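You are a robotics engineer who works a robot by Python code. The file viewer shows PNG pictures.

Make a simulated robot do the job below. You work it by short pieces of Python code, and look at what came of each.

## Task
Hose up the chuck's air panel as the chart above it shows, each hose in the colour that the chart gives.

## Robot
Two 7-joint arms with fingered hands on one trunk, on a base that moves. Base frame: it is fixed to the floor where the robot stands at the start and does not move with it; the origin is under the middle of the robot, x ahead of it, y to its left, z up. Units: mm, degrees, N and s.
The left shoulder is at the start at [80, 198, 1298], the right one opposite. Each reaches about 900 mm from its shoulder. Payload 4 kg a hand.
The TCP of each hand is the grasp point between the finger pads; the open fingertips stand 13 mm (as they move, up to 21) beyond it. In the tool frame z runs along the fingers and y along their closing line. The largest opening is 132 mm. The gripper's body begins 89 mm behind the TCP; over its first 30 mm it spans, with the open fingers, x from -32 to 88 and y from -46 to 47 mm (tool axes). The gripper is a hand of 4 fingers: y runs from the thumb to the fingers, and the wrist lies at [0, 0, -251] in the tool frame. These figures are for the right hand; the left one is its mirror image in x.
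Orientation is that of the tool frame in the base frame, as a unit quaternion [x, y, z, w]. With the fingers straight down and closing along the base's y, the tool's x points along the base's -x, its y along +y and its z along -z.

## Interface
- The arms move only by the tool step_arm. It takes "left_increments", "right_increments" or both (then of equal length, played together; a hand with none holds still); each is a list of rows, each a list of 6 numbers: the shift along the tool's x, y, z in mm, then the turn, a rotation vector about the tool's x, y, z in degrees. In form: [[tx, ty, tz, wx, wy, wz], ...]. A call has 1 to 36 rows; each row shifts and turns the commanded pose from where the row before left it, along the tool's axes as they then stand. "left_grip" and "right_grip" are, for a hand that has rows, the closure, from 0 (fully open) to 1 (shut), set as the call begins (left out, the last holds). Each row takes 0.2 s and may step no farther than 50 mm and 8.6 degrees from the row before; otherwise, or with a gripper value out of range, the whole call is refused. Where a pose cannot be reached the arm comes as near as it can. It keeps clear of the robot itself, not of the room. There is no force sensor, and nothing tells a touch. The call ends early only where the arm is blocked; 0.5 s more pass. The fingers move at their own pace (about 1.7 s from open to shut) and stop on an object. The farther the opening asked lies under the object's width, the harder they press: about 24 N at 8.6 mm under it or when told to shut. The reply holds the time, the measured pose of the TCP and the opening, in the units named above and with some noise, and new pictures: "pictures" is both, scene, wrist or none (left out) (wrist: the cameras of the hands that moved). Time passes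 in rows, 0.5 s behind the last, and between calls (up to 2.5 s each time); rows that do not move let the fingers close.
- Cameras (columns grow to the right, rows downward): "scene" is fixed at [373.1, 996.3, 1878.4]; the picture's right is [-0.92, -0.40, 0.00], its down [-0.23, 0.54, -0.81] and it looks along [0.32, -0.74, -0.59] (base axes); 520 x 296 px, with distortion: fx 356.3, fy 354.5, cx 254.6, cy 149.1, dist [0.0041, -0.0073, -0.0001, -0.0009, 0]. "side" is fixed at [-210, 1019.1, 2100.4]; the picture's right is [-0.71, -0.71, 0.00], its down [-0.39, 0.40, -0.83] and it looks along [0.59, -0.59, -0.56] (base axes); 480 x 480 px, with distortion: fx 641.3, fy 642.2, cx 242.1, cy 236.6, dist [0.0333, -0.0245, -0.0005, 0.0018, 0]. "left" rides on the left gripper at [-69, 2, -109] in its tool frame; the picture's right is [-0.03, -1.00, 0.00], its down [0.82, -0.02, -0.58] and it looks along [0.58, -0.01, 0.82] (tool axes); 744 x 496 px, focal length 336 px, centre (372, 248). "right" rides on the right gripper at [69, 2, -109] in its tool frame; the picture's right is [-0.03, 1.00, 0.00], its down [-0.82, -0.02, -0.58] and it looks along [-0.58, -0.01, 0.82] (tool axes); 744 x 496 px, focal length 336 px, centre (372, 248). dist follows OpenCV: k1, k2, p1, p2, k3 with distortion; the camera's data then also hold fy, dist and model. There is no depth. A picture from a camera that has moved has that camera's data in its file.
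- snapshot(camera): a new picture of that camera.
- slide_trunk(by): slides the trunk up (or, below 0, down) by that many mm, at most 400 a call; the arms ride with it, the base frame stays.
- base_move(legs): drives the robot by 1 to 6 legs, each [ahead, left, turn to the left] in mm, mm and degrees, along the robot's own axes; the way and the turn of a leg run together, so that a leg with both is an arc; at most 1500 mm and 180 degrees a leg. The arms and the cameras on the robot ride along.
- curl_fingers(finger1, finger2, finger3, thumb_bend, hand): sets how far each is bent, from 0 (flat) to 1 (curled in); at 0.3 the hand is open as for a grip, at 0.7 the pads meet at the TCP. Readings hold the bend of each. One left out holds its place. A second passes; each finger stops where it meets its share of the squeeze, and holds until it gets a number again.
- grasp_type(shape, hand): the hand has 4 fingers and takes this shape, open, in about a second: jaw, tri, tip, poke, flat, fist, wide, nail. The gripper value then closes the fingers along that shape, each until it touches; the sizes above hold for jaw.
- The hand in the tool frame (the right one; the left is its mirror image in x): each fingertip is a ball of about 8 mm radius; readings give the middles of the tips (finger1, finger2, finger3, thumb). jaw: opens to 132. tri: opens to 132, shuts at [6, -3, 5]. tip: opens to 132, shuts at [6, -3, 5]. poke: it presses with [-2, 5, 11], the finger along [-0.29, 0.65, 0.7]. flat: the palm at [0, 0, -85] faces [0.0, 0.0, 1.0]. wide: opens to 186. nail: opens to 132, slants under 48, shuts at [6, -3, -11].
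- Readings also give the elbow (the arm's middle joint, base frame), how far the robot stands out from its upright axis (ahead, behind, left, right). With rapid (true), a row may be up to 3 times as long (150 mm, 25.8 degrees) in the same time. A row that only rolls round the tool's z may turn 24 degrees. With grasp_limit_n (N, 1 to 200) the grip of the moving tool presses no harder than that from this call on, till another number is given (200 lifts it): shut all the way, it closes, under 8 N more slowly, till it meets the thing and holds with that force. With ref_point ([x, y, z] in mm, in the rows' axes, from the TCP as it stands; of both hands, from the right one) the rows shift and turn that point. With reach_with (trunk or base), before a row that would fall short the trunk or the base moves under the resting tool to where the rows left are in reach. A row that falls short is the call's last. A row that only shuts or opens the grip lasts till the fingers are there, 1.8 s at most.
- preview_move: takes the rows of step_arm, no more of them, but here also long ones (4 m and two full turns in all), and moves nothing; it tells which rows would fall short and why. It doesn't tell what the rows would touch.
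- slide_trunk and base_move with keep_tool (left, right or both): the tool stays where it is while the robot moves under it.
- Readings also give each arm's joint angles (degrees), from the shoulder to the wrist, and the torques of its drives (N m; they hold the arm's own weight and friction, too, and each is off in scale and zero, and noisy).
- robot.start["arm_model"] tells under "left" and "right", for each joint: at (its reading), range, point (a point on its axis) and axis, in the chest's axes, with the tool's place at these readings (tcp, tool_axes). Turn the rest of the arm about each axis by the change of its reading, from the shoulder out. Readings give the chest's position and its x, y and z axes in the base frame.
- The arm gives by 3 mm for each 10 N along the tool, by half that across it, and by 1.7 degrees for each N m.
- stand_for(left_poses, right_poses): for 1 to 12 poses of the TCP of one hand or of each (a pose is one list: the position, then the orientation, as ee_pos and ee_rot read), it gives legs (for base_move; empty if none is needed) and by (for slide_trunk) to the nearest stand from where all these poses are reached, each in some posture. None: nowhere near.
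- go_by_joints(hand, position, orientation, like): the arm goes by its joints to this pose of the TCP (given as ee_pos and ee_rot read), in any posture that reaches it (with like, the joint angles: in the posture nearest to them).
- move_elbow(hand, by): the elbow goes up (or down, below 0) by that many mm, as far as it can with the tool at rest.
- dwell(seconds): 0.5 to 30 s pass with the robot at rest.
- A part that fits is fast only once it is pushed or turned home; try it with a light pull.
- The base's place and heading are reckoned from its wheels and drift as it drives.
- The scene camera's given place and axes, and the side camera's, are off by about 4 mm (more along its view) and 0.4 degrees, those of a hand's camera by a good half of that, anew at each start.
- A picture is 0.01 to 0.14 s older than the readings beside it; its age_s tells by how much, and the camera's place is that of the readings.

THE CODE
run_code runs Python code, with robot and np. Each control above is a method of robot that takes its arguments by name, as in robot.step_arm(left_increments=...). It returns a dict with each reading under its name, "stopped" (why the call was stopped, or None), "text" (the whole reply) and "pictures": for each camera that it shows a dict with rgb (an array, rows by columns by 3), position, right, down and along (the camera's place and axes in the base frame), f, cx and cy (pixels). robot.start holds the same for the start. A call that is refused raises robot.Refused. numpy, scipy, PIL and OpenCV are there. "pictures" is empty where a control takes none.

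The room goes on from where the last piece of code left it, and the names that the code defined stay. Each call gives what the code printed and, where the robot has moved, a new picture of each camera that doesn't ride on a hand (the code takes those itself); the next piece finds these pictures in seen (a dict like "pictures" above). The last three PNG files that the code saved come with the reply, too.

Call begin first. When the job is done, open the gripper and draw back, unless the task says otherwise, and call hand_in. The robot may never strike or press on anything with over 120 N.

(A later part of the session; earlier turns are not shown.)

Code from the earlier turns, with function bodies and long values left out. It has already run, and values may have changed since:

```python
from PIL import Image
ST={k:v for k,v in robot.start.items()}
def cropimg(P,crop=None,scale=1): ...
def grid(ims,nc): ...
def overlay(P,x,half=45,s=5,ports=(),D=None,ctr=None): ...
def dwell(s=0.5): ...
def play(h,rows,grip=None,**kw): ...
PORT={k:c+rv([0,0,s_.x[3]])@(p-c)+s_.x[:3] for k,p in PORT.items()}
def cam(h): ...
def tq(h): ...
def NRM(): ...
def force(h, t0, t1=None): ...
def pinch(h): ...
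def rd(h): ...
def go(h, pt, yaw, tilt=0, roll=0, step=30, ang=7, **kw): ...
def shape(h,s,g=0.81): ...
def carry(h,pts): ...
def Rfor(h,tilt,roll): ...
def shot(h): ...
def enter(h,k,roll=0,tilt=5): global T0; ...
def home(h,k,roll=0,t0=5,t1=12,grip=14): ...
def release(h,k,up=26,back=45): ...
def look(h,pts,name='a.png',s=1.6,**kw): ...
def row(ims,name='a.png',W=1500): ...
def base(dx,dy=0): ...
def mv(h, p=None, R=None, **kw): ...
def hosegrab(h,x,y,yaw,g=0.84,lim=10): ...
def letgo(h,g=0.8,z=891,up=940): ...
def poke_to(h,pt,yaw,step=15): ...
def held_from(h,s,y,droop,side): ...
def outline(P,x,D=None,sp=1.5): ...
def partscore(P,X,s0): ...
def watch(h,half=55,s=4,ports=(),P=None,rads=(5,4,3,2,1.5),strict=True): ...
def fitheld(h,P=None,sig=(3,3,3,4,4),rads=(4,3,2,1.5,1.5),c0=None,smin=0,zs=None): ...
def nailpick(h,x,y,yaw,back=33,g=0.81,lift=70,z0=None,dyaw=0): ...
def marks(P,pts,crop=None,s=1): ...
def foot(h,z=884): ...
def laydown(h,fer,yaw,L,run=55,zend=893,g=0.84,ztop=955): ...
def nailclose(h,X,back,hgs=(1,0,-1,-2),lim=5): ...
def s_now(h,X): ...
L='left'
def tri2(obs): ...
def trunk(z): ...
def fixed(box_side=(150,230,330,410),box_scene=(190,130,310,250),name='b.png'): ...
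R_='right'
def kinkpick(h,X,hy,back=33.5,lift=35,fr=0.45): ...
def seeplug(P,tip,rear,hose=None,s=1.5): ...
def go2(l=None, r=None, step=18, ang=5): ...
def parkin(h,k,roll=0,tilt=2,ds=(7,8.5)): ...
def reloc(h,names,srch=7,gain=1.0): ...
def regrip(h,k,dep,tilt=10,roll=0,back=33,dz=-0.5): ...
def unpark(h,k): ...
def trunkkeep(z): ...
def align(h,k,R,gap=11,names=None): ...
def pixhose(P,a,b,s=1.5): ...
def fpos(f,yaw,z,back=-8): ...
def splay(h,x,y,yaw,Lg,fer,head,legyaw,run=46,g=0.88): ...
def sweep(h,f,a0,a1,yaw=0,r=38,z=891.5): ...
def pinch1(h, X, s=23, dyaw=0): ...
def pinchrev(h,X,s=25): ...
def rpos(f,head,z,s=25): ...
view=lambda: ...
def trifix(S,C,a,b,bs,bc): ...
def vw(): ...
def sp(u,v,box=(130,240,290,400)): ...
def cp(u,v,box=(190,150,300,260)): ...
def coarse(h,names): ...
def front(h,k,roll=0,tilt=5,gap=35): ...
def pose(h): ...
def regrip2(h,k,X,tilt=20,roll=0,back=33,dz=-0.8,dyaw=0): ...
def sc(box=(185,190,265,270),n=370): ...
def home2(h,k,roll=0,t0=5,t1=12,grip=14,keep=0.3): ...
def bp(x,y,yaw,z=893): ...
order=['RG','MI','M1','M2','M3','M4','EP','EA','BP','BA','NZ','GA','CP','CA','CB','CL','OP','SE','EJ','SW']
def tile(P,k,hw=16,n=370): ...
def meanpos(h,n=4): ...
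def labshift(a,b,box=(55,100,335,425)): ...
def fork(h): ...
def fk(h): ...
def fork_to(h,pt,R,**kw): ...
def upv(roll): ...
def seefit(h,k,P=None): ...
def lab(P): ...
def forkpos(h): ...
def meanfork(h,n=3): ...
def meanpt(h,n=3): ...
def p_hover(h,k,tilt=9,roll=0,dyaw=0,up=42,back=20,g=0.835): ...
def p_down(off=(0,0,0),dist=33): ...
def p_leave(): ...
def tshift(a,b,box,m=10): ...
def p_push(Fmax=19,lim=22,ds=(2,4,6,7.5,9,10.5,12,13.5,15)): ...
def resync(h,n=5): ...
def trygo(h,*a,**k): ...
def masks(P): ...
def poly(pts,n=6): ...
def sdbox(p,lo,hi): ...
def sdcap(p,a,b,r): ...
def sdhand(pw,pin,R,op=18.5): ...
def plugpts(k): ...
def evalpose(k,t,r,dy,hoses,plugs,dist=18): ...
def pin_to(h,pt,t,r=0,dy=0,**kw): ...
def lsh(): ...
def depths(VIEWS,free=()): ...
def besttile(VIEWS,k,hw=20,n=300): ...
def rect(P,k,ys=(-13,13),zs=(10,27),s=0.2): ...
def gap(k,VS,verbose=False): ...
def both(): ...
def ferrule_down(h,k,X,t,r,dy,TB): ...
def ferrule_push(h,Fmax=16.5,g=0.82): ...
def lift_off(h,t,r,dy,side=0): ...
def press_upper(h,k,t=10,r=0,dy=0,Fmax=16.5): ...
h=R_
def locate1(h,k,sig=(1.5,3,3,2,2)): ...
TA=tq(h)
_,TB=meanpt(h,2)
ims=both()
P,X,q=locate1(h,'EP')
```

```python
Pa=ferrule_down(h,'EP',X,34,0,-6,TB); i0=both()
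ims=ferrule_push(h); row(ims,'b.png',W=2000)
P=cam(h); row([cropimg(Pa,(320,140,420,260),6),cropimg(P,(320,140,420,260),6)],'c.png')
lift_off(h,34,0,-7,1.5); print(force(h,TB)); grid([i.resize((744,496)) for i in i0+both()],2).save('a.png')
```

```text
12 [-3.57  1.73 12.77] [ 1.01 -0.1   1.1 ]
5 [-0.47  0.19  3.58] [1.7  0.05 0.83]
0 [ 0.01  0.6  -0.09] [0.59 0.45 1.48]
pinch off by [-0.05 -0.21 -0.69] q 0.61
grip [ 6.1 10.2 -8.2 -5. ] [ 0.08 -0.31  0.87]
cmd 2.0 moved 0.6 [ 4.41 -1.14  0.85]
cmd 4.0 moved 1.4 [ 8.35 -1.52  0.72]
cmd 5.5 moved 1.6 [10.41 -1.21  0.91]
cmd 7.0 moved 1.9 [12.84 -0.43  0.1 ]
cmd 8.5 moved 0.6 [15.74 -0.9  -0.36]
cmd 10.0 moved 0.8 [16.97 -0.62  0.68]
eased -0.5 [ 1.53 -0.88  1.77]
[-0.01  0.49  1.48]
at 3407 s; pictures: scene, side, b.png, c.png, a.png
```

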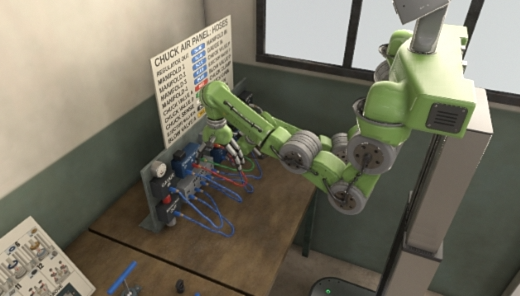

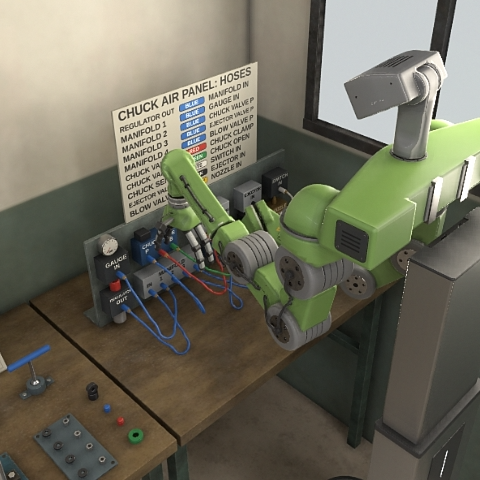

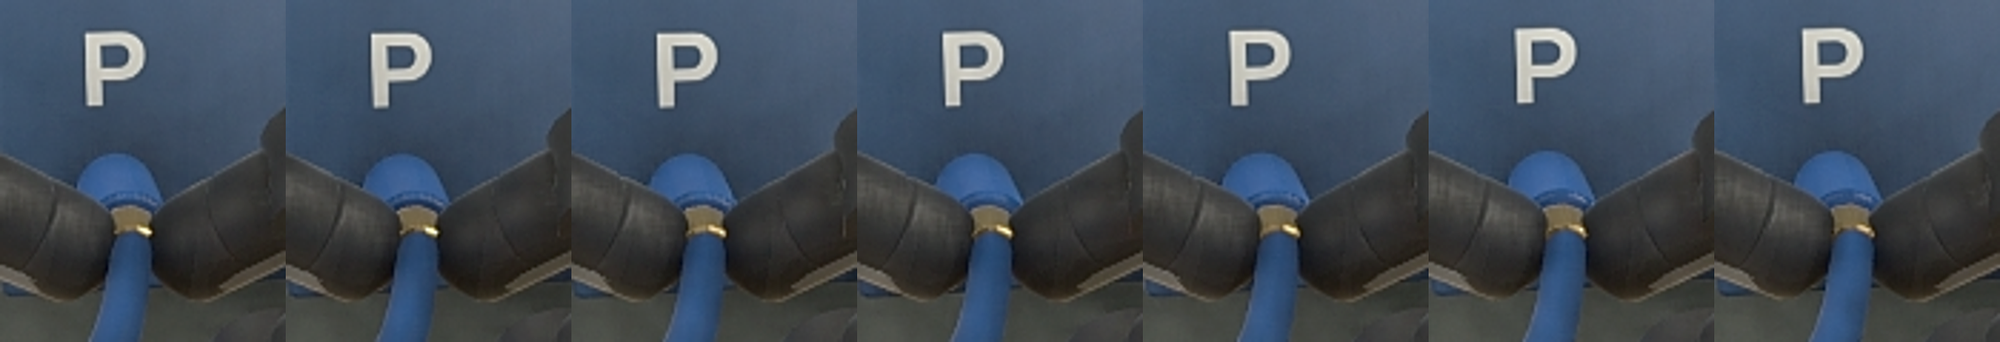

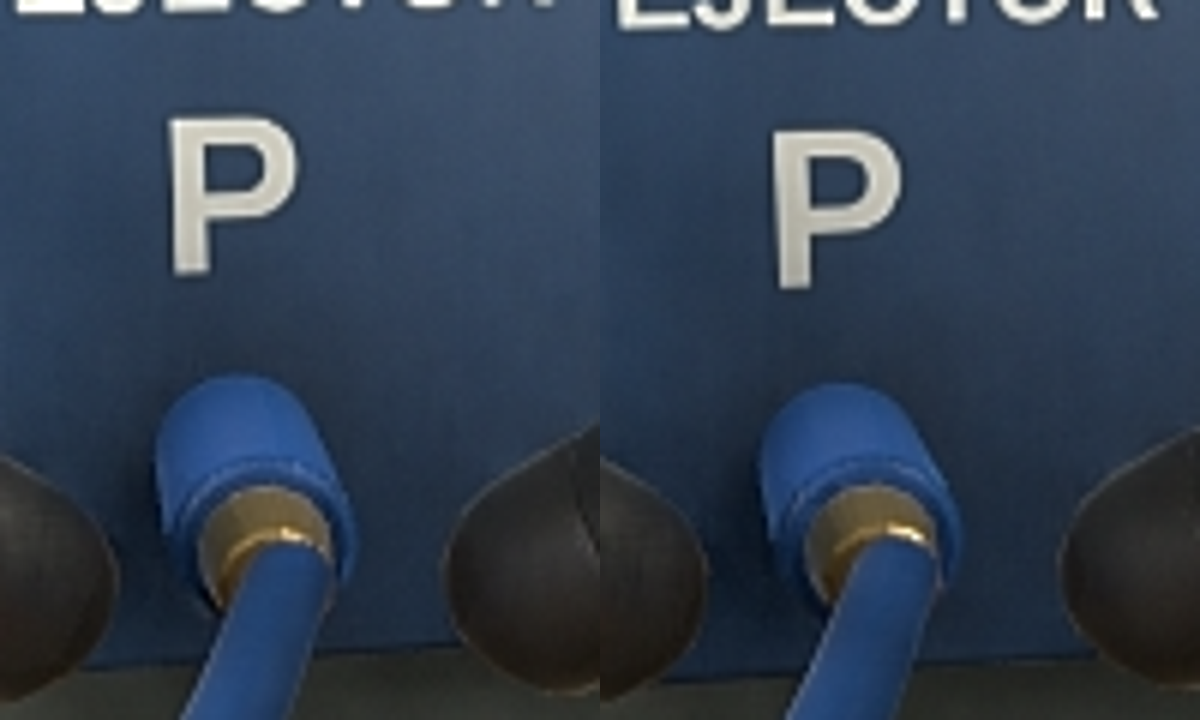

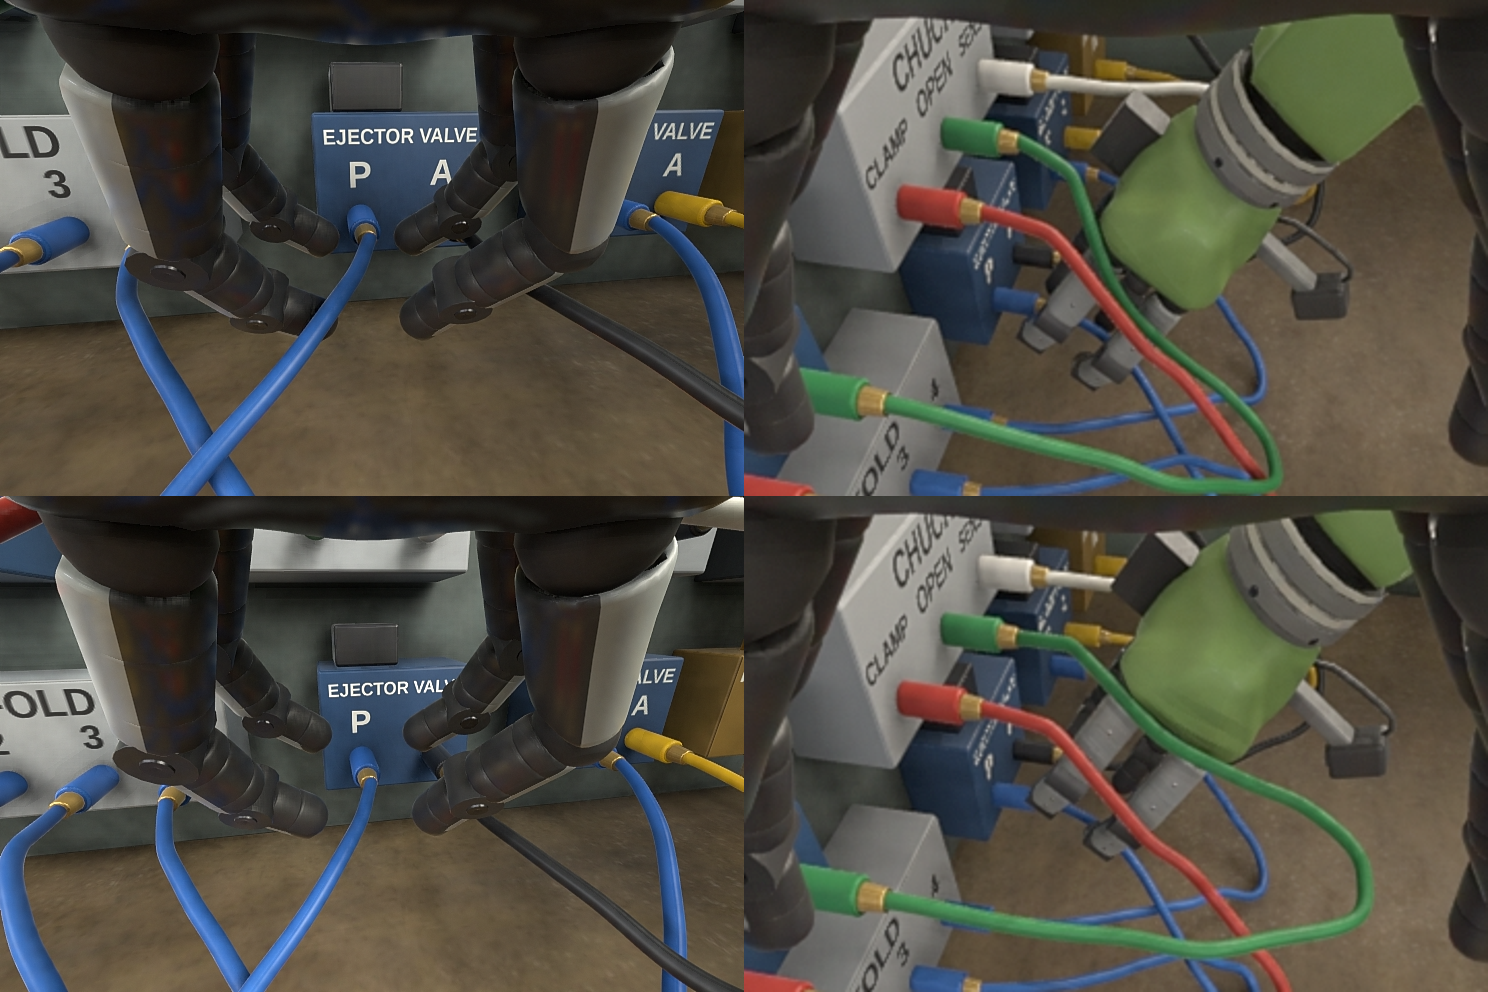

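```python
pin_to(h,[905,-64,986],33,0,-3,step=6); play(h,[[0]*6],grip=0.83,grasp_limit_n=20)
pin_to(h,[905,-98,986],33,0,4,step=7); pin_to(h,[936,-101,976],34,0,5,step=5); print(force(h,TB)); ims=both()
P,X,q=locate1(h,'EA'); ims.append(overlay(P,X,50,5,ports=[PORT['EA']])); row(ims,'a.png',W=2000)
```

```text
[ 1.96  0.34 -0.05]
EA [13.21 -0.54  0.09] [-0.01  0.03] q 0.53
at 3414 s; pictures: scene, side, a.png
```

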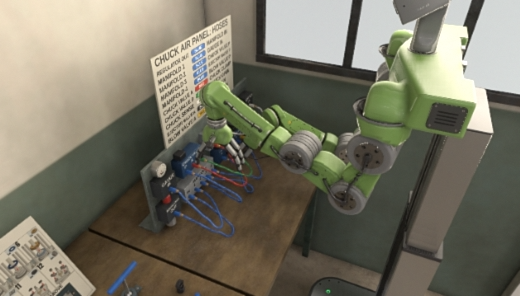

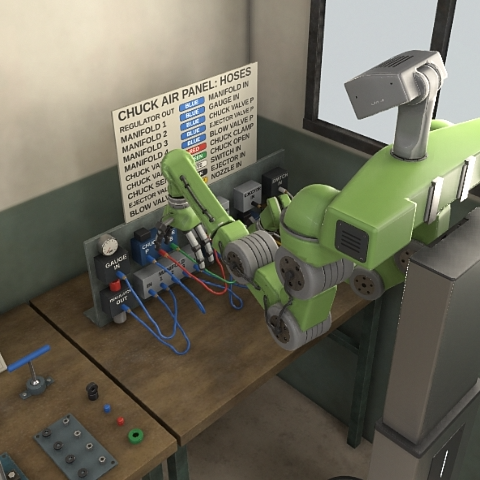

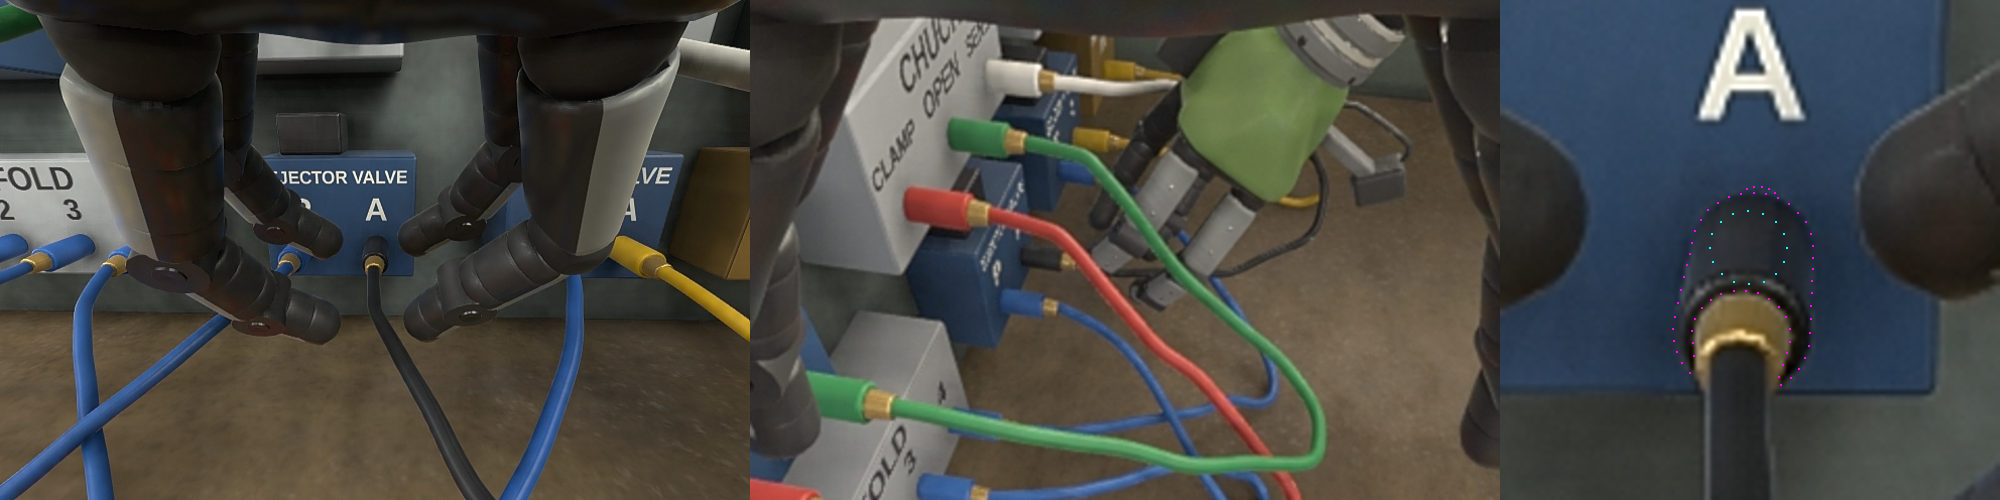

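```python
X[:3]+=-0.7*NRM()+[0,0,0.2]
Pa=ferrule_down(h,'EA',X,35,0,5,TB); i0=both()
ims=ferrule_push(h); row(ims,'b.png',W=2000)
P=cam(h); row([cropimg(Pa,(320,140,420,260),6),cropimg(P,(320,140,420,260),6)],'c.png')
lift_off(h,35,0,6,-1.5); print(force(h,TB)); grid([i.resize((744,496)) for i in i0+both()],2).save('a.png')
```

```text
12 [-4.58  1.9  12.34] [ 2.36  0.47 -0.26]
5 [-1.68  1.04  4.44] [1.3  0.33 0.58]
0 [0.52 1.74 0.04] [ 1.98  0.14 -0.01]
pinch off by [-0.24  0.83  0.99] q 0.47
grip [  5.7   8.2 -10.9  -4.3] [-0.08  0.64 -0.37]
cmd 2.0 moved 0.3 [ 4.02  0.98 -0.64]
cmd 4.0 moved 0.7 [ 7.12  0.47 -0.38]
cmd 5.5 moved 0.4 [10.95  1.13 -1.4 ]
cmd 7.0 moved 0.7 [13.58  0.39 -1.6 ]
cmd 8.5 moved 1.6 [17.97  1.55 -2.24]
eased 0.7 [ 3.98  0.33 -0.63]
[-0.06 -0.47  1.14]
at 3437 s; pictures: scene, side, b.png, c.png, a.png
```

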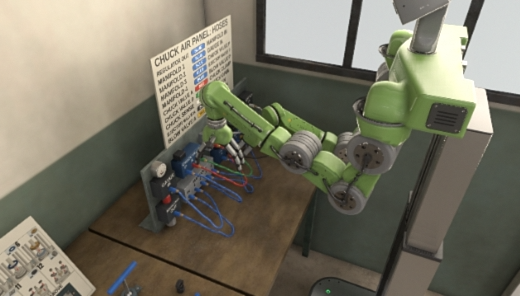

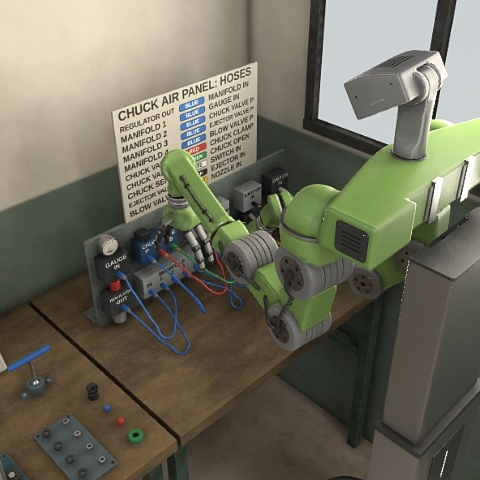

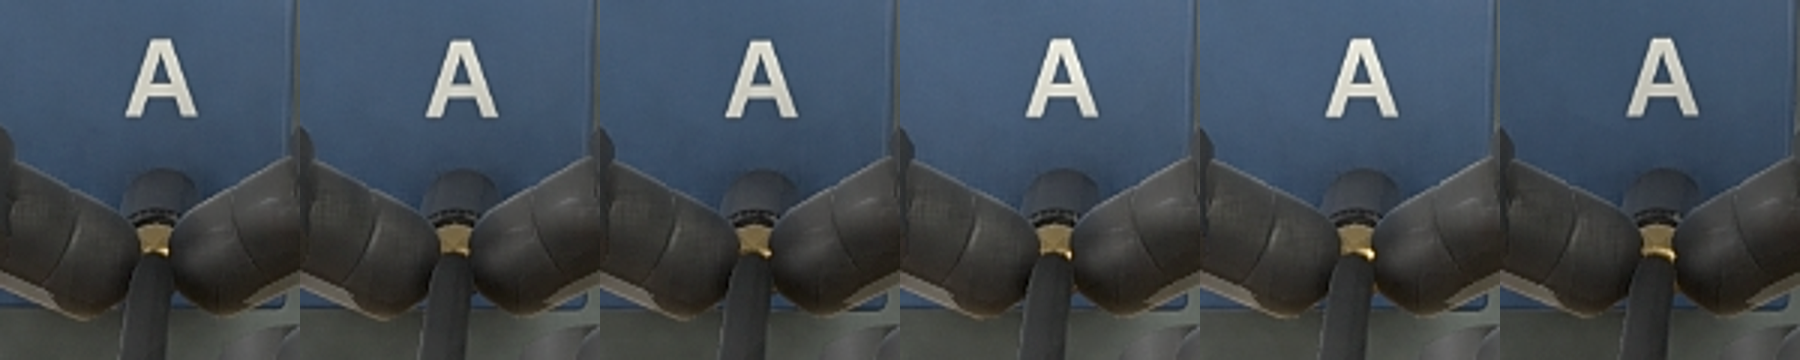

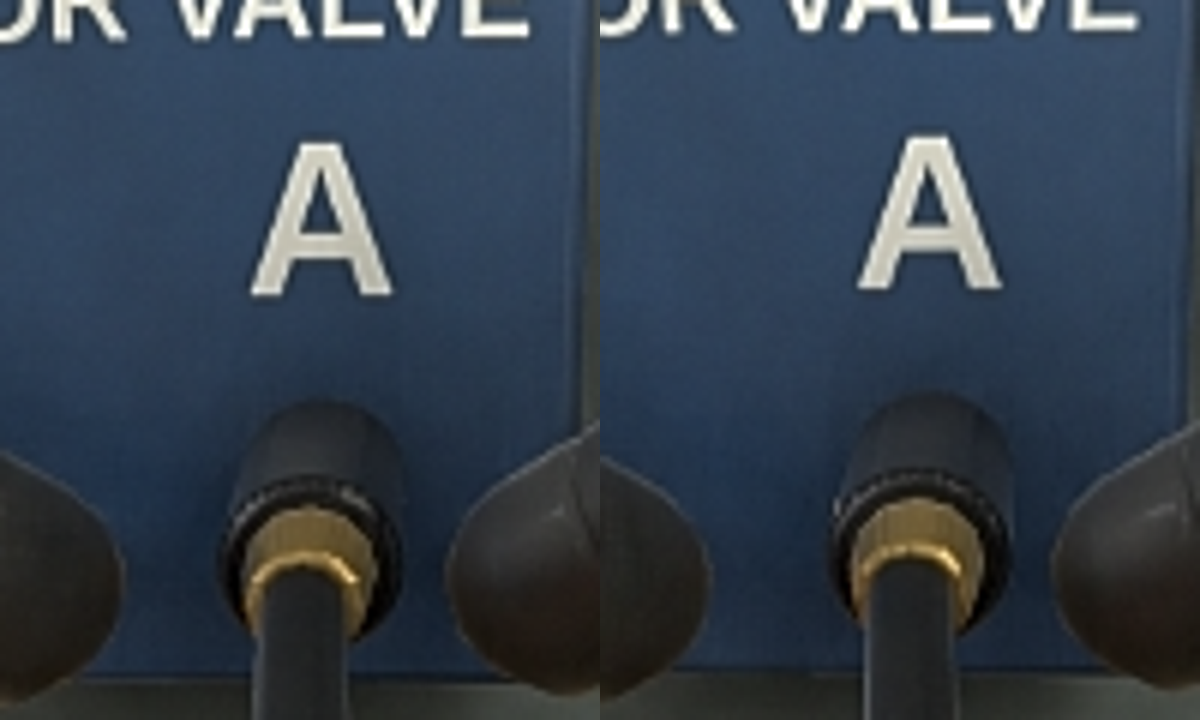

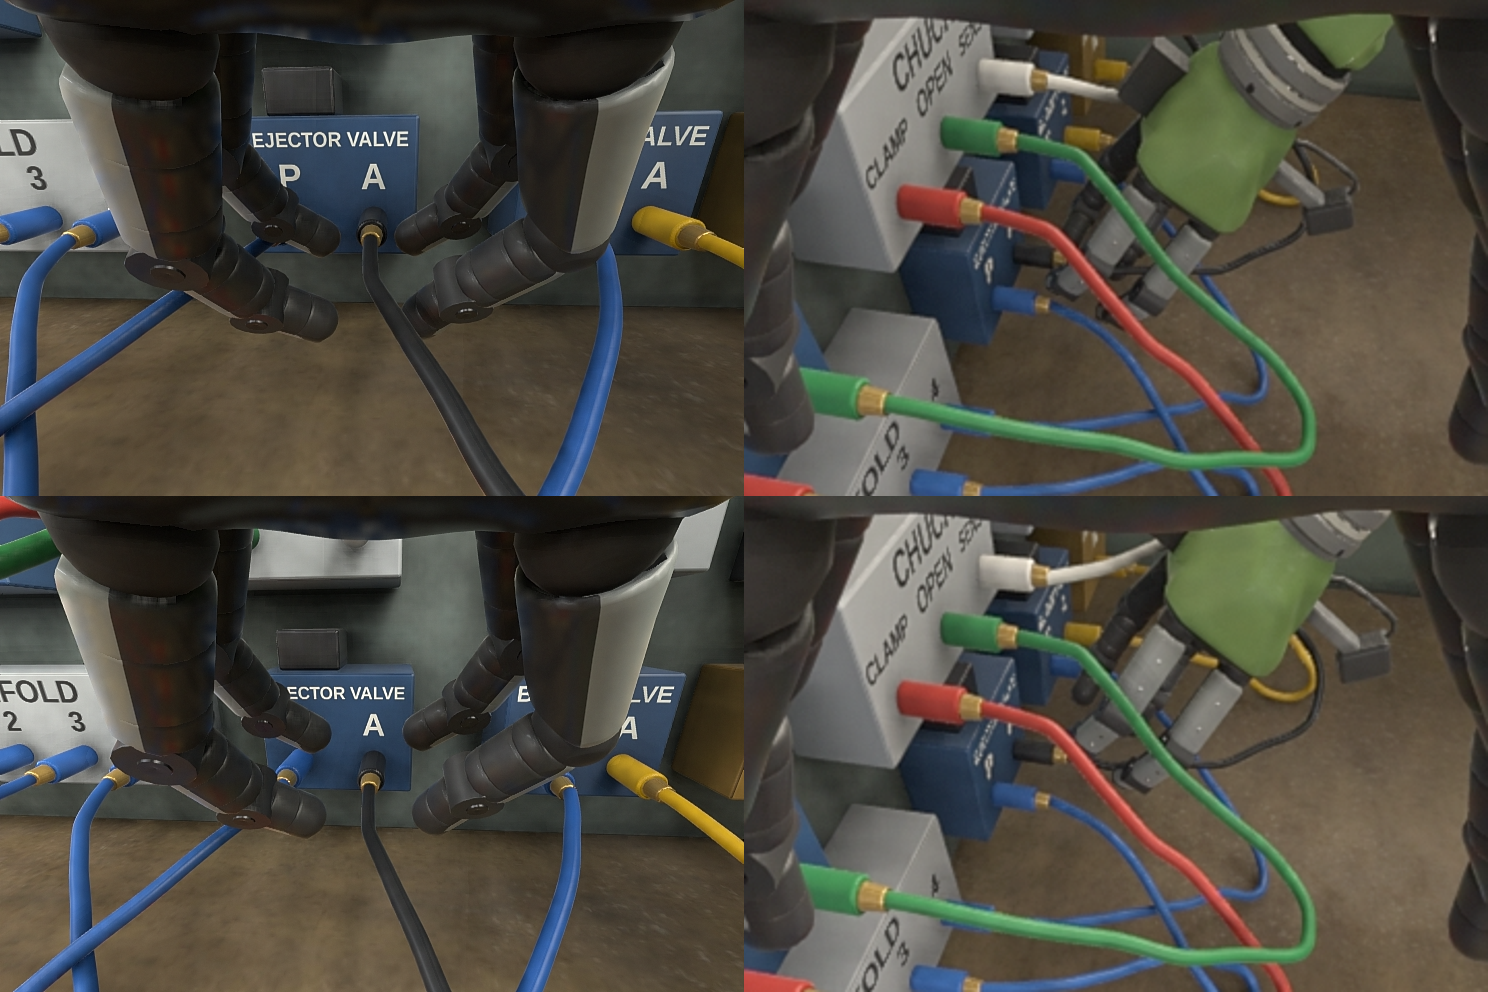

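```python
pin_to(h,[905,-92,988],33,0,3,step=6); pin_to(h,[878,-77,1002],26,0,0,step=8); print(force(h,TB)); i0=both()
pin_to(h,[864,-76,1042],22,0,0,step=10); pin_to(h,[866,-76,1115],16,0,0,step=12); print(force(h,TB)); i0+=both()
grid([i.resize((744,496)) for i in i0],2).save('b.png')
go(L,[865,330,1130],-60,0,step=30)
out=press_upper(R_,'SE',10,0,4); row(out,'a.png',W=2000)
out=press_upper(R_,'OP',10,0,-3); row(out,'c.png',W=2000)
```

```text
[ 0.4   0.23 -0.63]
[-1.5  -0.07  0.58]
left at [ 854.9  349.4 1133.3] err [-1.1   3.81 -1.7 ] [-0.16 -0.04  0.16] w 131.1 q [ 14.  12.  87.  17. 112. 157. -52.]
SE [14.12 -1.52  0.09] [ 0.76 -0.16] q 0.79
12 [-6.09 -0.05 11.26] [ 0.24 -0.02 -0.23]
5 [-1.69  0.85  5.66] [ 0.08  0.11 -0.06]
0 [-0.79  1.65  1.36] [ 0.53  0.15 -0.29]
pinch off by [0.03 0.36 0.63] q 0.81
grip [ 3.3 10.2 -9.5 -4. ] [0.58 0.52 0.66]
cmd 2.0 moved 0.3 [ 4.9   0.85 -0.86]
cmd 4.0 moved 0.6 [ 9.31  1.55 -0.7 ]
cmd 5.5 moved 0.5 [13.55  1.27 -0.48]
cmd 7.0 moved 0.7 [17.21  1.88 -1.88]
eased 0.8 [ 2.06  0.72 -0.93]
after lift [-0.35 -0.03 -0.31]
OP [13.49 -0.42  0.09] [-1.21  0.26] q 0.81
12 [-5.82  0.64 11.67] [ 0.78  0.26 -0.23]
5 [-2.32  0.54  5.17] [ 0.75  0.48 -0.39]
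0 [-1.82  1.24 -0.93] [0.77 0.41 0.3 ]
pinch off by [-0.68  1.22 -1.6 ] q 0.78
grip [ 8.7  9.6 -9.1 -8.9] [-0.19 -0.13  1.13]
cmd 2.0 moved 0.3 [4.   0.01 0.13]
cmd 4.0 moved 0.7 [ 7.51 -0.59  0.22]
cmd 5.5 moved 0.8 [11.41 -0.53  0.34]
cmd 7.0 moved 1.1 [14.05 -0.18  0.37]
cmd 8.5 moved 1.4 [18.04 -0.23 -0.59]
eased 0.3 [4.5  0.08 0.38]
after lift [-0.07 -0.01  0.13]
at 3503 s; pictures: scene, side, b.png, a.png, c.png
```

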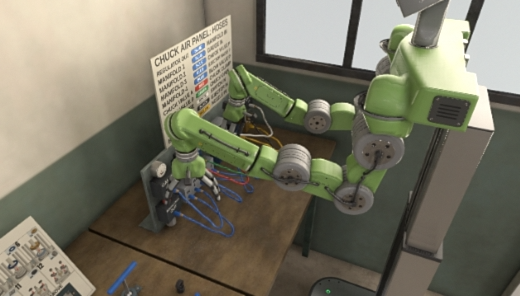

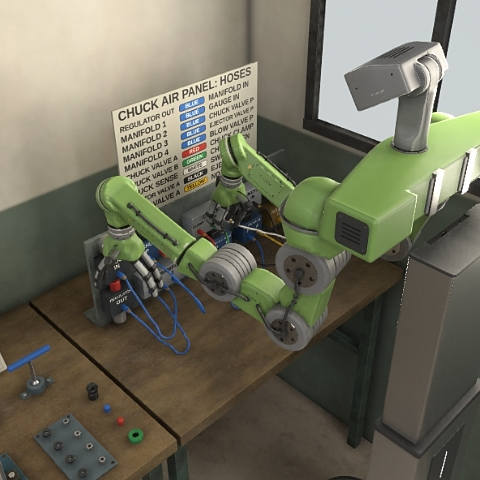

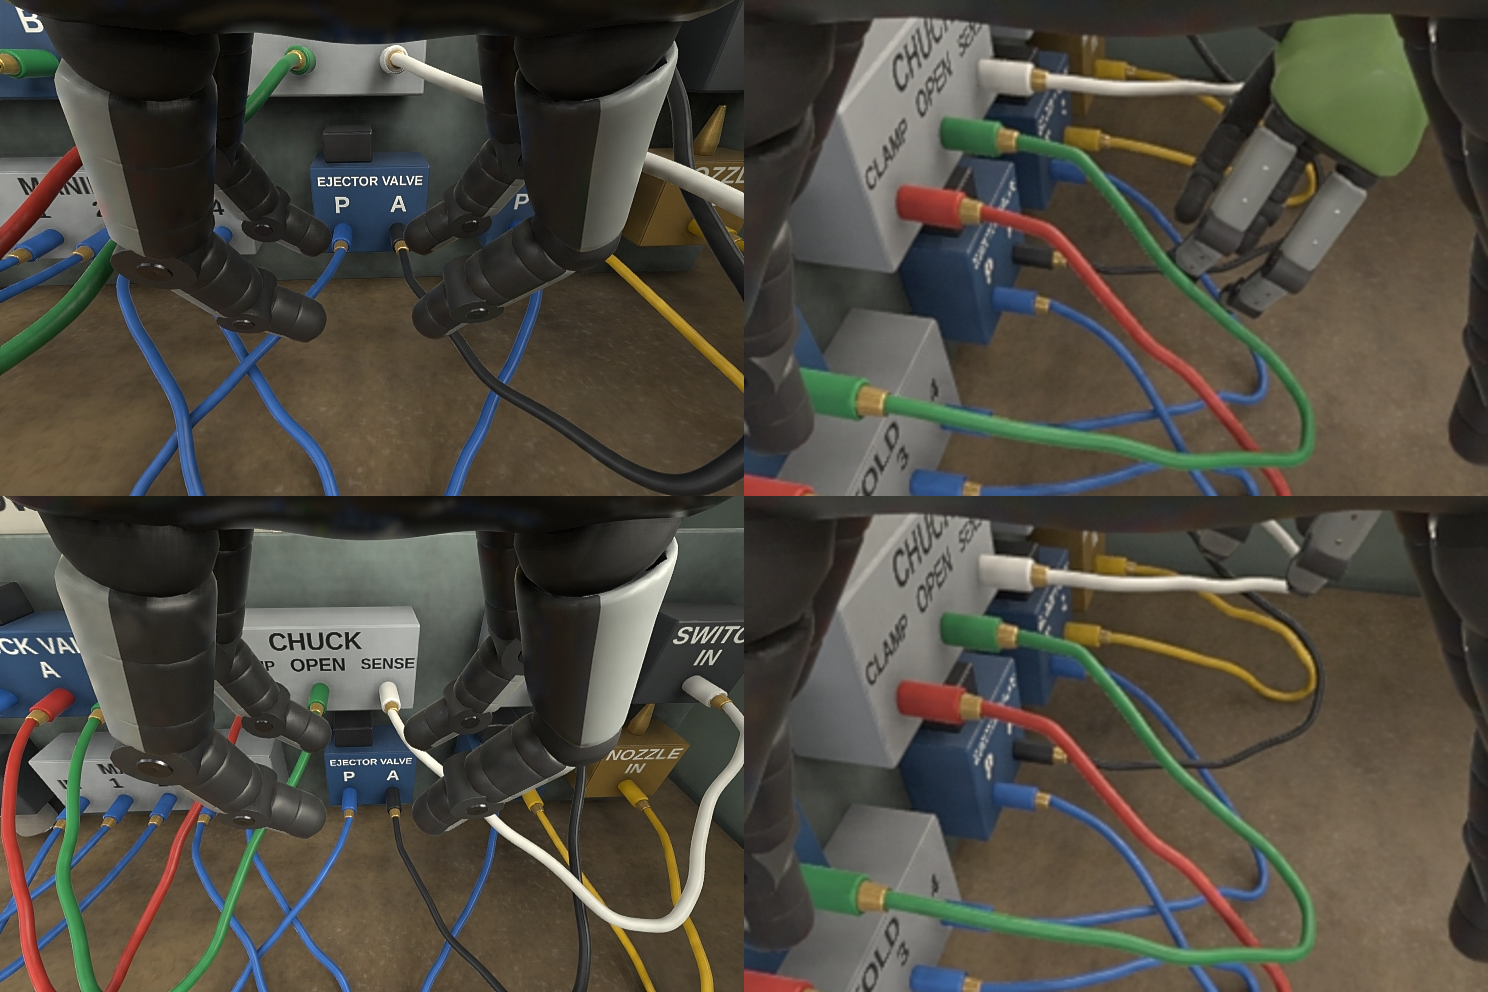

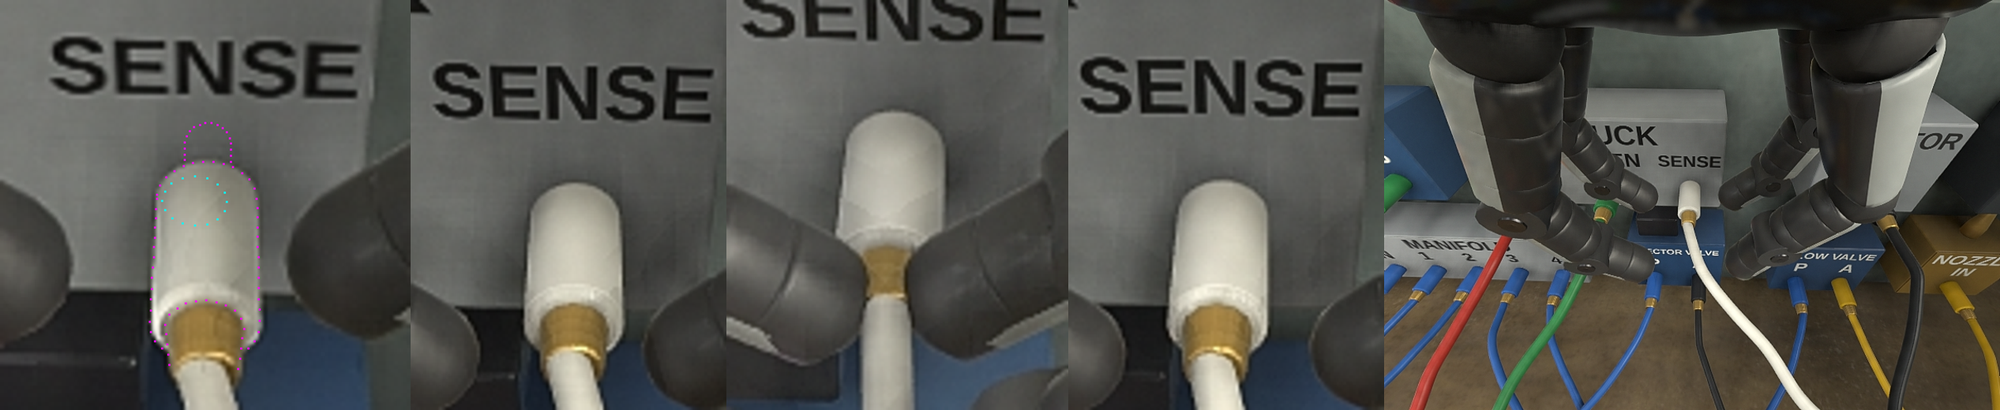

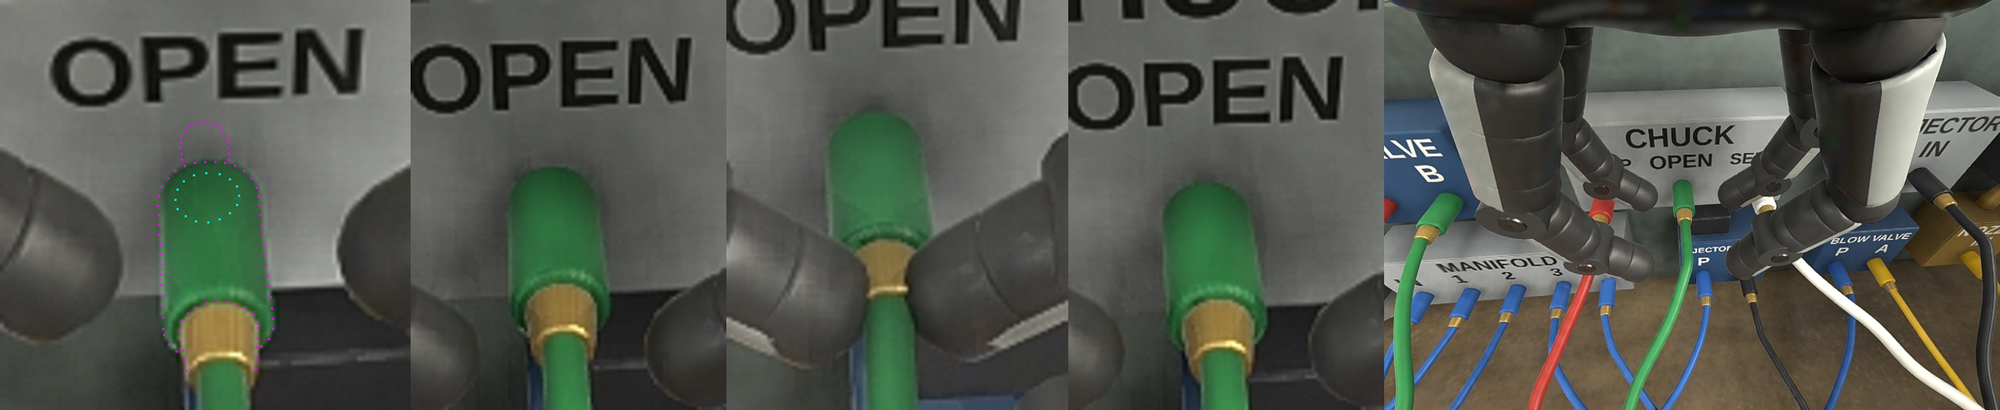

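```python
out=press_upper(R_,'CL',10,0,-3); row(out,'a.png',W=2000)
out=press_upper(R_,'CB',13,0,3); row(out,'c.png',W=2000)
```

```text
CL [14.    0.02  0.05] [-0.58  0.27] q 0.81
12 [-6.63 -0.31 10.58] [0.73 0.4  0.31]
5 [-1.43  0.79  3.38] [-0.06 -0.11  0.07]
0 [-1.43  0.59 -1.92] [0.54 0.31 0.69]
pinch off by [-0.42  0.73 -1.36] q 0.81
grip [  9.3  10.1 -10.3 -10.1] [ 0.96  0.05 -0.26]
cmd 2.0 moved -0.4 [ 4.41  0.37 -1.08]
cmd 4.0 moved -0.1 [ 8.41 -0.87 -0.58]
cmd 5.5 moved 0.3 [12.5   0.16 -0.37]
cmd 7.0 moved 0.5 [14.58  0.61 -0.82]
cmd 8.5 moved 0.8 [19.81  0.86 -1.4 ]
eased -0.1 [ 3.83  0.28 -0.79]
after lift [-0.6  -0.28 -0.12]
CB [14.53 -1.13  0.28] [0.16 0.07] q 0.77
12 [-5.44  1.94 10.79] [ 0.67  0.19 -0.86]
5 [-0.64  1.74  3.59] [-1.05 -0.75  0.69]
0 [-0.64 -0.66 -2.11] [-0.76 -0.45  1.18]
pinch off by [ 0.46 -0.89 -0.09] q 0.74
grip [ 10.8   9.  -11.8  -8.1] [ 1.17 -0.18  0.49]
cmd 2.0 moved -0.0 [3.2  0.29 0.86]
cmd 4.0 moved 0.4 [9.07 1.12 0.32]
cmd 5.5 moved 0.5 [11.25  1.76  0.5 ]
cmd 7.0 moved 0.6 [14.34  1.88  0.3 ]
cmd 8.5 moved 0.8 [18.1   2.04 -0.69]
eased 0.2 [4.36 0.3  1.26]
after lift [-0.34 -0.5  -0.27]
at 3562 s; pictures: scene, side, a.png, c.png
```

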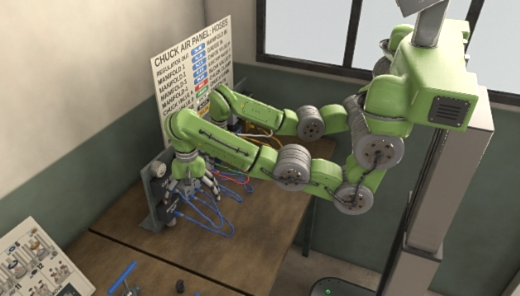

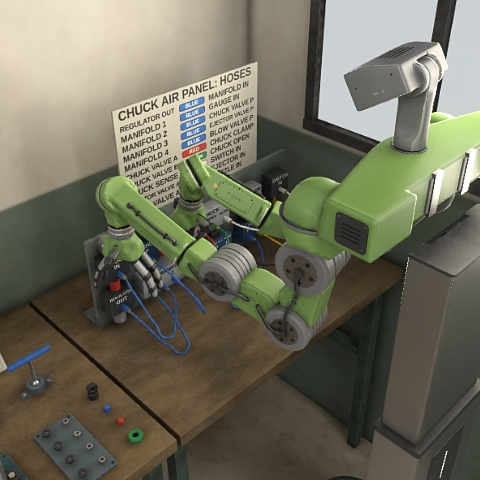

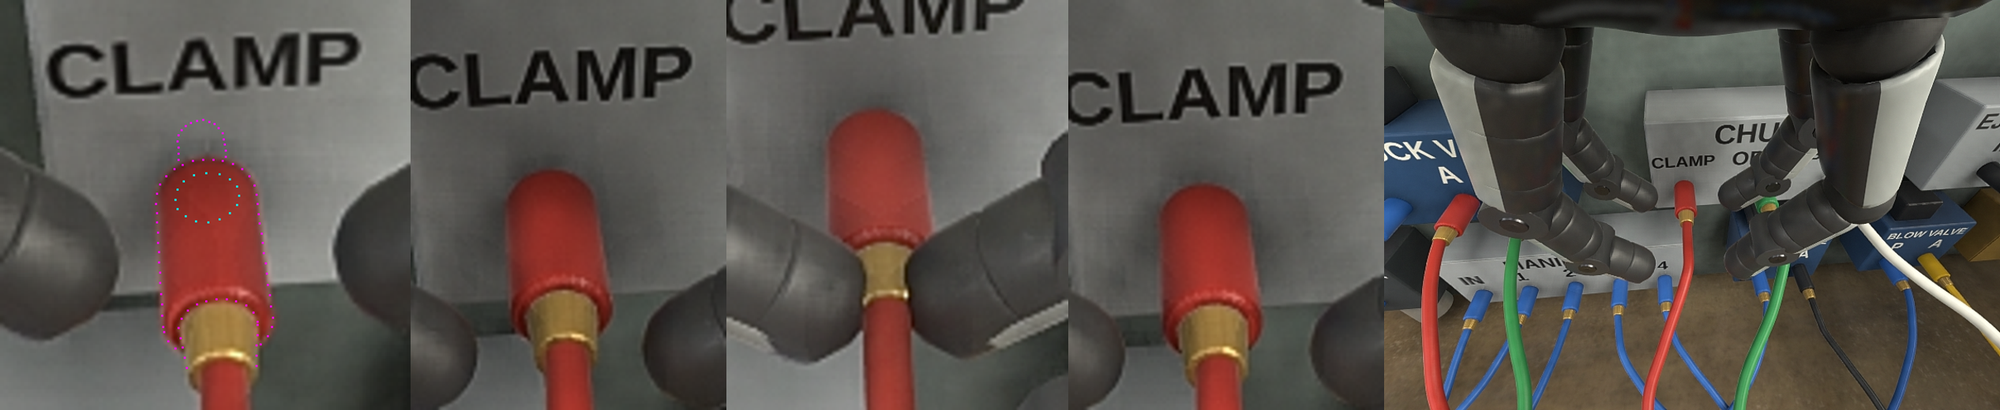

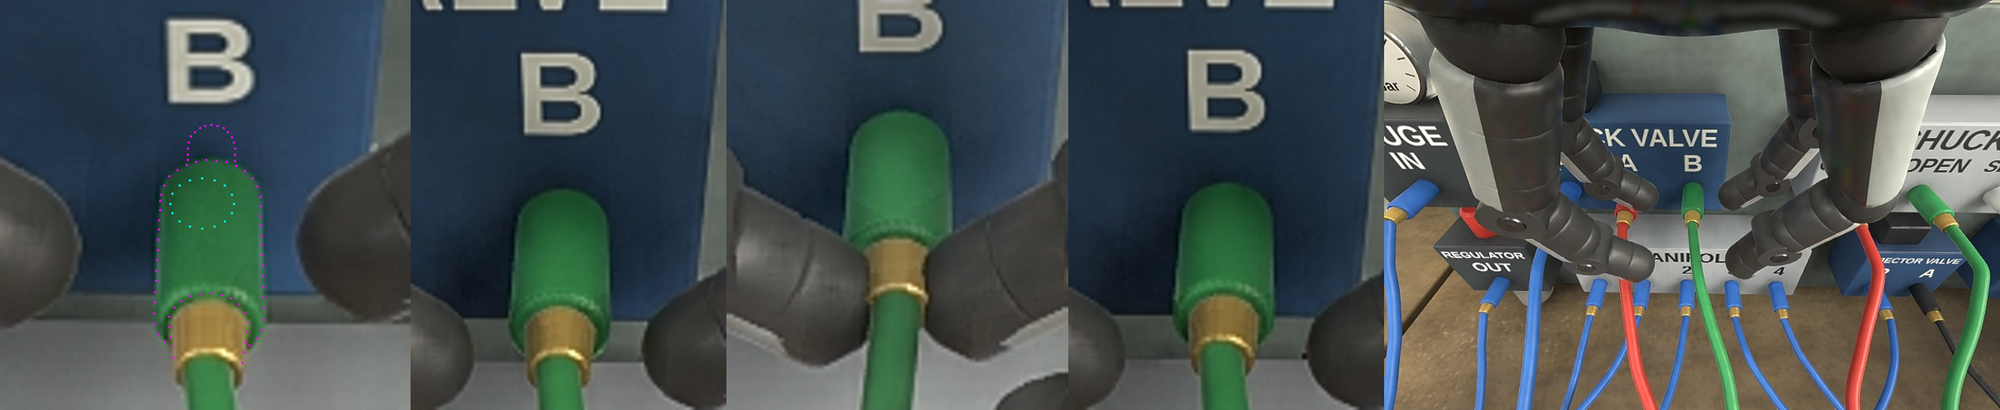

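```python
c=pinch(R_); pin_to(R_,[900,c[1],1125],10,0,0,step=15); go(R_,[870,-230,1130],0,5,step=30); shape(R_,'jaw',0.81)
VIEWS=[]; FV=[]
go(L,[860,300,1128],0,10,step=25); FV.append(cam(L)); go(L,[850,180,1128],0,10,step=25); FV.append(cam(L)); go(L,[850,70,1128],0,10,step=25); FV.append(cam(L))
go(L,[860,260,1130],0,5,step=30); shape(L,'jaw',0.81); go(L,[880,260,1130],-85,step=25)
for y in (235,175,115,55,-5):
    go(L,[903,y,1123],-88,step=25); dwell(0.5); VIEWS.append(cam(L))
go(L,[880,80,1130],-88,step=30); go(L,[870,300,1130],0,5,step=30)
go(R_,[870,-130,1130],0,5); go(R_,[875,-130,1128],85,step=25)
for y in (-275,-215,-165,-100,-45,15,75):
    try: go(R_,[900,y,1123],88,step=25); dwell(0.5); VIEWS.append(cam(R_))
    except RuntimeError as e: print(y,str(e)[:80])
go(R_,[870,-100,1128],88); go(R_,[865,-150,1130],0,8); shape(R_,'jaw',0.0)
for y in (-280,-170,-60,50):
    go(R_,[850,y,1125],0,12,step=30); FV.append(cam(R_))
go(R_,[850,-150,1128],0,10,step=30)
obs=depths(VIEWS)
for k in order: print(*gap(k,VIEWS+FV))
grid([besttile(VIEWS,k) for k in order],5).save('a.png')
```

```text
left at [ 842.7  263.5 1133. ] err [ 1.07  3.5  -0.41] [ 0.13 -0.04 -0.34] w 131.1 q [  4.  -3.  84.  43. 106. 164.  12.]
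right at [ 831.9 -278.1 1123.1] err [ 0.55  1.9  -3.05] [-0.13  0.29  0.1 ] w 130.8 q [ 17.  -6.  76.  59. 114. 159.   6.]
0 [('RG', 13.7, 0.62), ('EP', 11.8, 0.7), ('BA', 12.3, 0.79), ('GA', 11.0, 0.81), ('CB', 11.4, 0.8), ('CL', 11.2, 0.83)]
1 [('MI', 11.8, 0.81), ('EP', 13.8, 0.74), ('BP', 15.1, 0.71), ('CL', 13.6, 0.84), ('OP', 14.2, 0.83), ('SE', 13.7, 0.69)]
2 [('M1', 13.9, 0.83), ('BA', 16.6, 0.81), ('NZ', 16.4, 0.65), ('CP', 14.0, 0.75), ('CA', 14.2, 0.81), ('OP', 15.7, 0.84), ('SE', 15.3, 0.78)]
3 [('M2', 12.8, 0.82), ('M3', 13.0, 0.82), ('BP', 14.6, 0.7), ('NZ', 15.5, 0.74), ('CB', 13.2, 0.83), ('SE', 13.7, 0.75)]
4 [('M3', 13.0, 0.82), ('M4', 12.7, 0.82), ('BA', 13.0, 0.82), ('NZ', 13.0, 0.71), ('EJ', 12.9, 0.71)]
5 [('M1', 12.7, 0.7), ('M2', 13.4, 0.81), ('M3', 13.9, 0.66), ('M4', 13.4, 0.8), ('NZ', 16.5, 0.77), ('OP', 14.6, 0.81), ('SW', 16.7, 0.78)]
6 [('RG', 11.3, 0.81), ('MI', 12.1, 0.79), ('M1', 12.9, 0.72), ('M2', 13.2, 0.8), ('M3', 13.3, 0.8), ('M4', 13.5, 0.68), ('BA', 15.8, 0.83), ('CL', 14.0, 0.83), ('OP', 14.7, 0.83), ('SE', 14.4, 0.68)]
7 [('M1', 14.8, 0.77), ('M3', 15.8, 0.81), ('BA', 18.6, 0.82), ('CL', 15.9, 0.8), ('OP', 16.7, 0.81), ('EJ', 18.0, 0.64)]
8 [('RG', 13.3, 0.6), ('MI', 13.8, 0.79), ('M1', 14.1, 0.61), ('M2', 14.9, 0.81), ('EA', 16.2, 0.81), ('CA', 13.9, 0.79), ('CB', 14.6, 0.83), ('CL', 14.3, 0.66)]
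9 [('RG', 12.6, 0.75), ('MI', 12.8, 0.8), ('EP', 14.7, 0.72), ('EA', 15.3, 0.77), ('CP', 12.5, 0.75), ('CA', 13.0, 0.82), ('CB', 13.7, 0.82), ('SE', 14.5, 0.81)]
10 [('RG', 12.6, 0.63), ('EP', 14.1, 0.77), ('CP', 11.8, 0.76), ('CA', 12.4, 0.74), ('OP', 14.2, 0.83)]
11 [('RG', 12.1, 0.81), ('M3', 13.7, 0.82), ('GA', 11.8, 0.8), ('CP', 12.4, 0.8), ('CL', 14.1, 0.82)]
{'RG': 0.5, 'MI': -0.2, 'M1': -0.4, 'M2': 0.2, 'M3': 0.1, 'M4': -0.2, 'EP': -0.0, 'EA': 0.5, 'BP': 0.0, 'BA': 0.1, 'NZ': -0.1, 'GA': 0.0, 'CP': -0.3, 'CA': -0.2, 'CB': 0.3, 'CL': -0.1, 'OP': 0.2, 'SE': -0.4, 'EJ': -0.2, 'SW': 0.2} -1.827954977427941
RG None
MI depth 12.91 +-0.15 q 0.80 yaw -0.5 pit 0.8 [-35, -23, 28]
M1 depth 13.07 +-0.26 q 0.81 yaw -0.8 pit 0.5 [-26, -31, -5, 20, 53, 24]
M2 depth 13.24 +-0.05 q 0.76 yaw -0.9 pit -0.2 [-16, 36, 15]
M3 depth 13.21 +-0.01 q 0.82 yaw 0.7 pit 0.4 [-38, 45, 1, 6]
M4 depth 12.89 +-0.33 q 0.80 yaw 0.8 pit 1.0 [-30, -31, -9, 21, -4]
EP depth 12.84 +-0.36 q 0.73 yaw -1.0 pit -0.4 [74, 9, 24, 0, -24]
EA depth 13.68 +-0.27 q 0.68 yaw 0.1 pit -0.1 [44, 19, 36]
BP depth 13.09 +-0.00 q 0.70 yaw -0.9 pit 0.1 [19, -6]
BA depth 13.41 +-0.32 q 0.80 yaw 0.1 pit -0.3 [37, 10, -36]
NZ None
GA depth 13.05 +-0.29 q 0.77 yaw -0.3 pit 1.3 [-17, -1, 26]
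CP depth 12.88 +-0.07 q 0.74 yaw -0.0 pit 0.5 [-37, 75, 72, 67, -24, 4]
CA depth 13.12 +-0.19 q 0.81 yaw 0.5 pit 1.2 [-30, 73, 68, -6, 19, 23]
CB depth 13.25 +-0.07 q 0.82 yaw 0.2 pit 0.2 [-68, -19, 73, 70, -15, 10, 14]
CL depth 13.25 +-0.14 q 0.81 yaw -1.1 pit 0.4 [-71, 71, 15, -14, 16, -9]
OP depth 13.52 +-0.11 q 0.79 yaw -0.5 pit 0.3 [67, 20, -25, 4, -21]
SE depth 13.03 +-0.09 q 0.77 yaw 0.8 pit 0.4 [67, 23, 17, -8]
EJ depth 13.97 +-0.50 q 0.60 yaw -0.3 pit -0.3 [23, 15, -10]
SW depth 13.77 +-0.00 q 0.75 yaw -1.4 pit -0.5 [15, -14]
at 3631 s; pictures: scene, side, a.png
```

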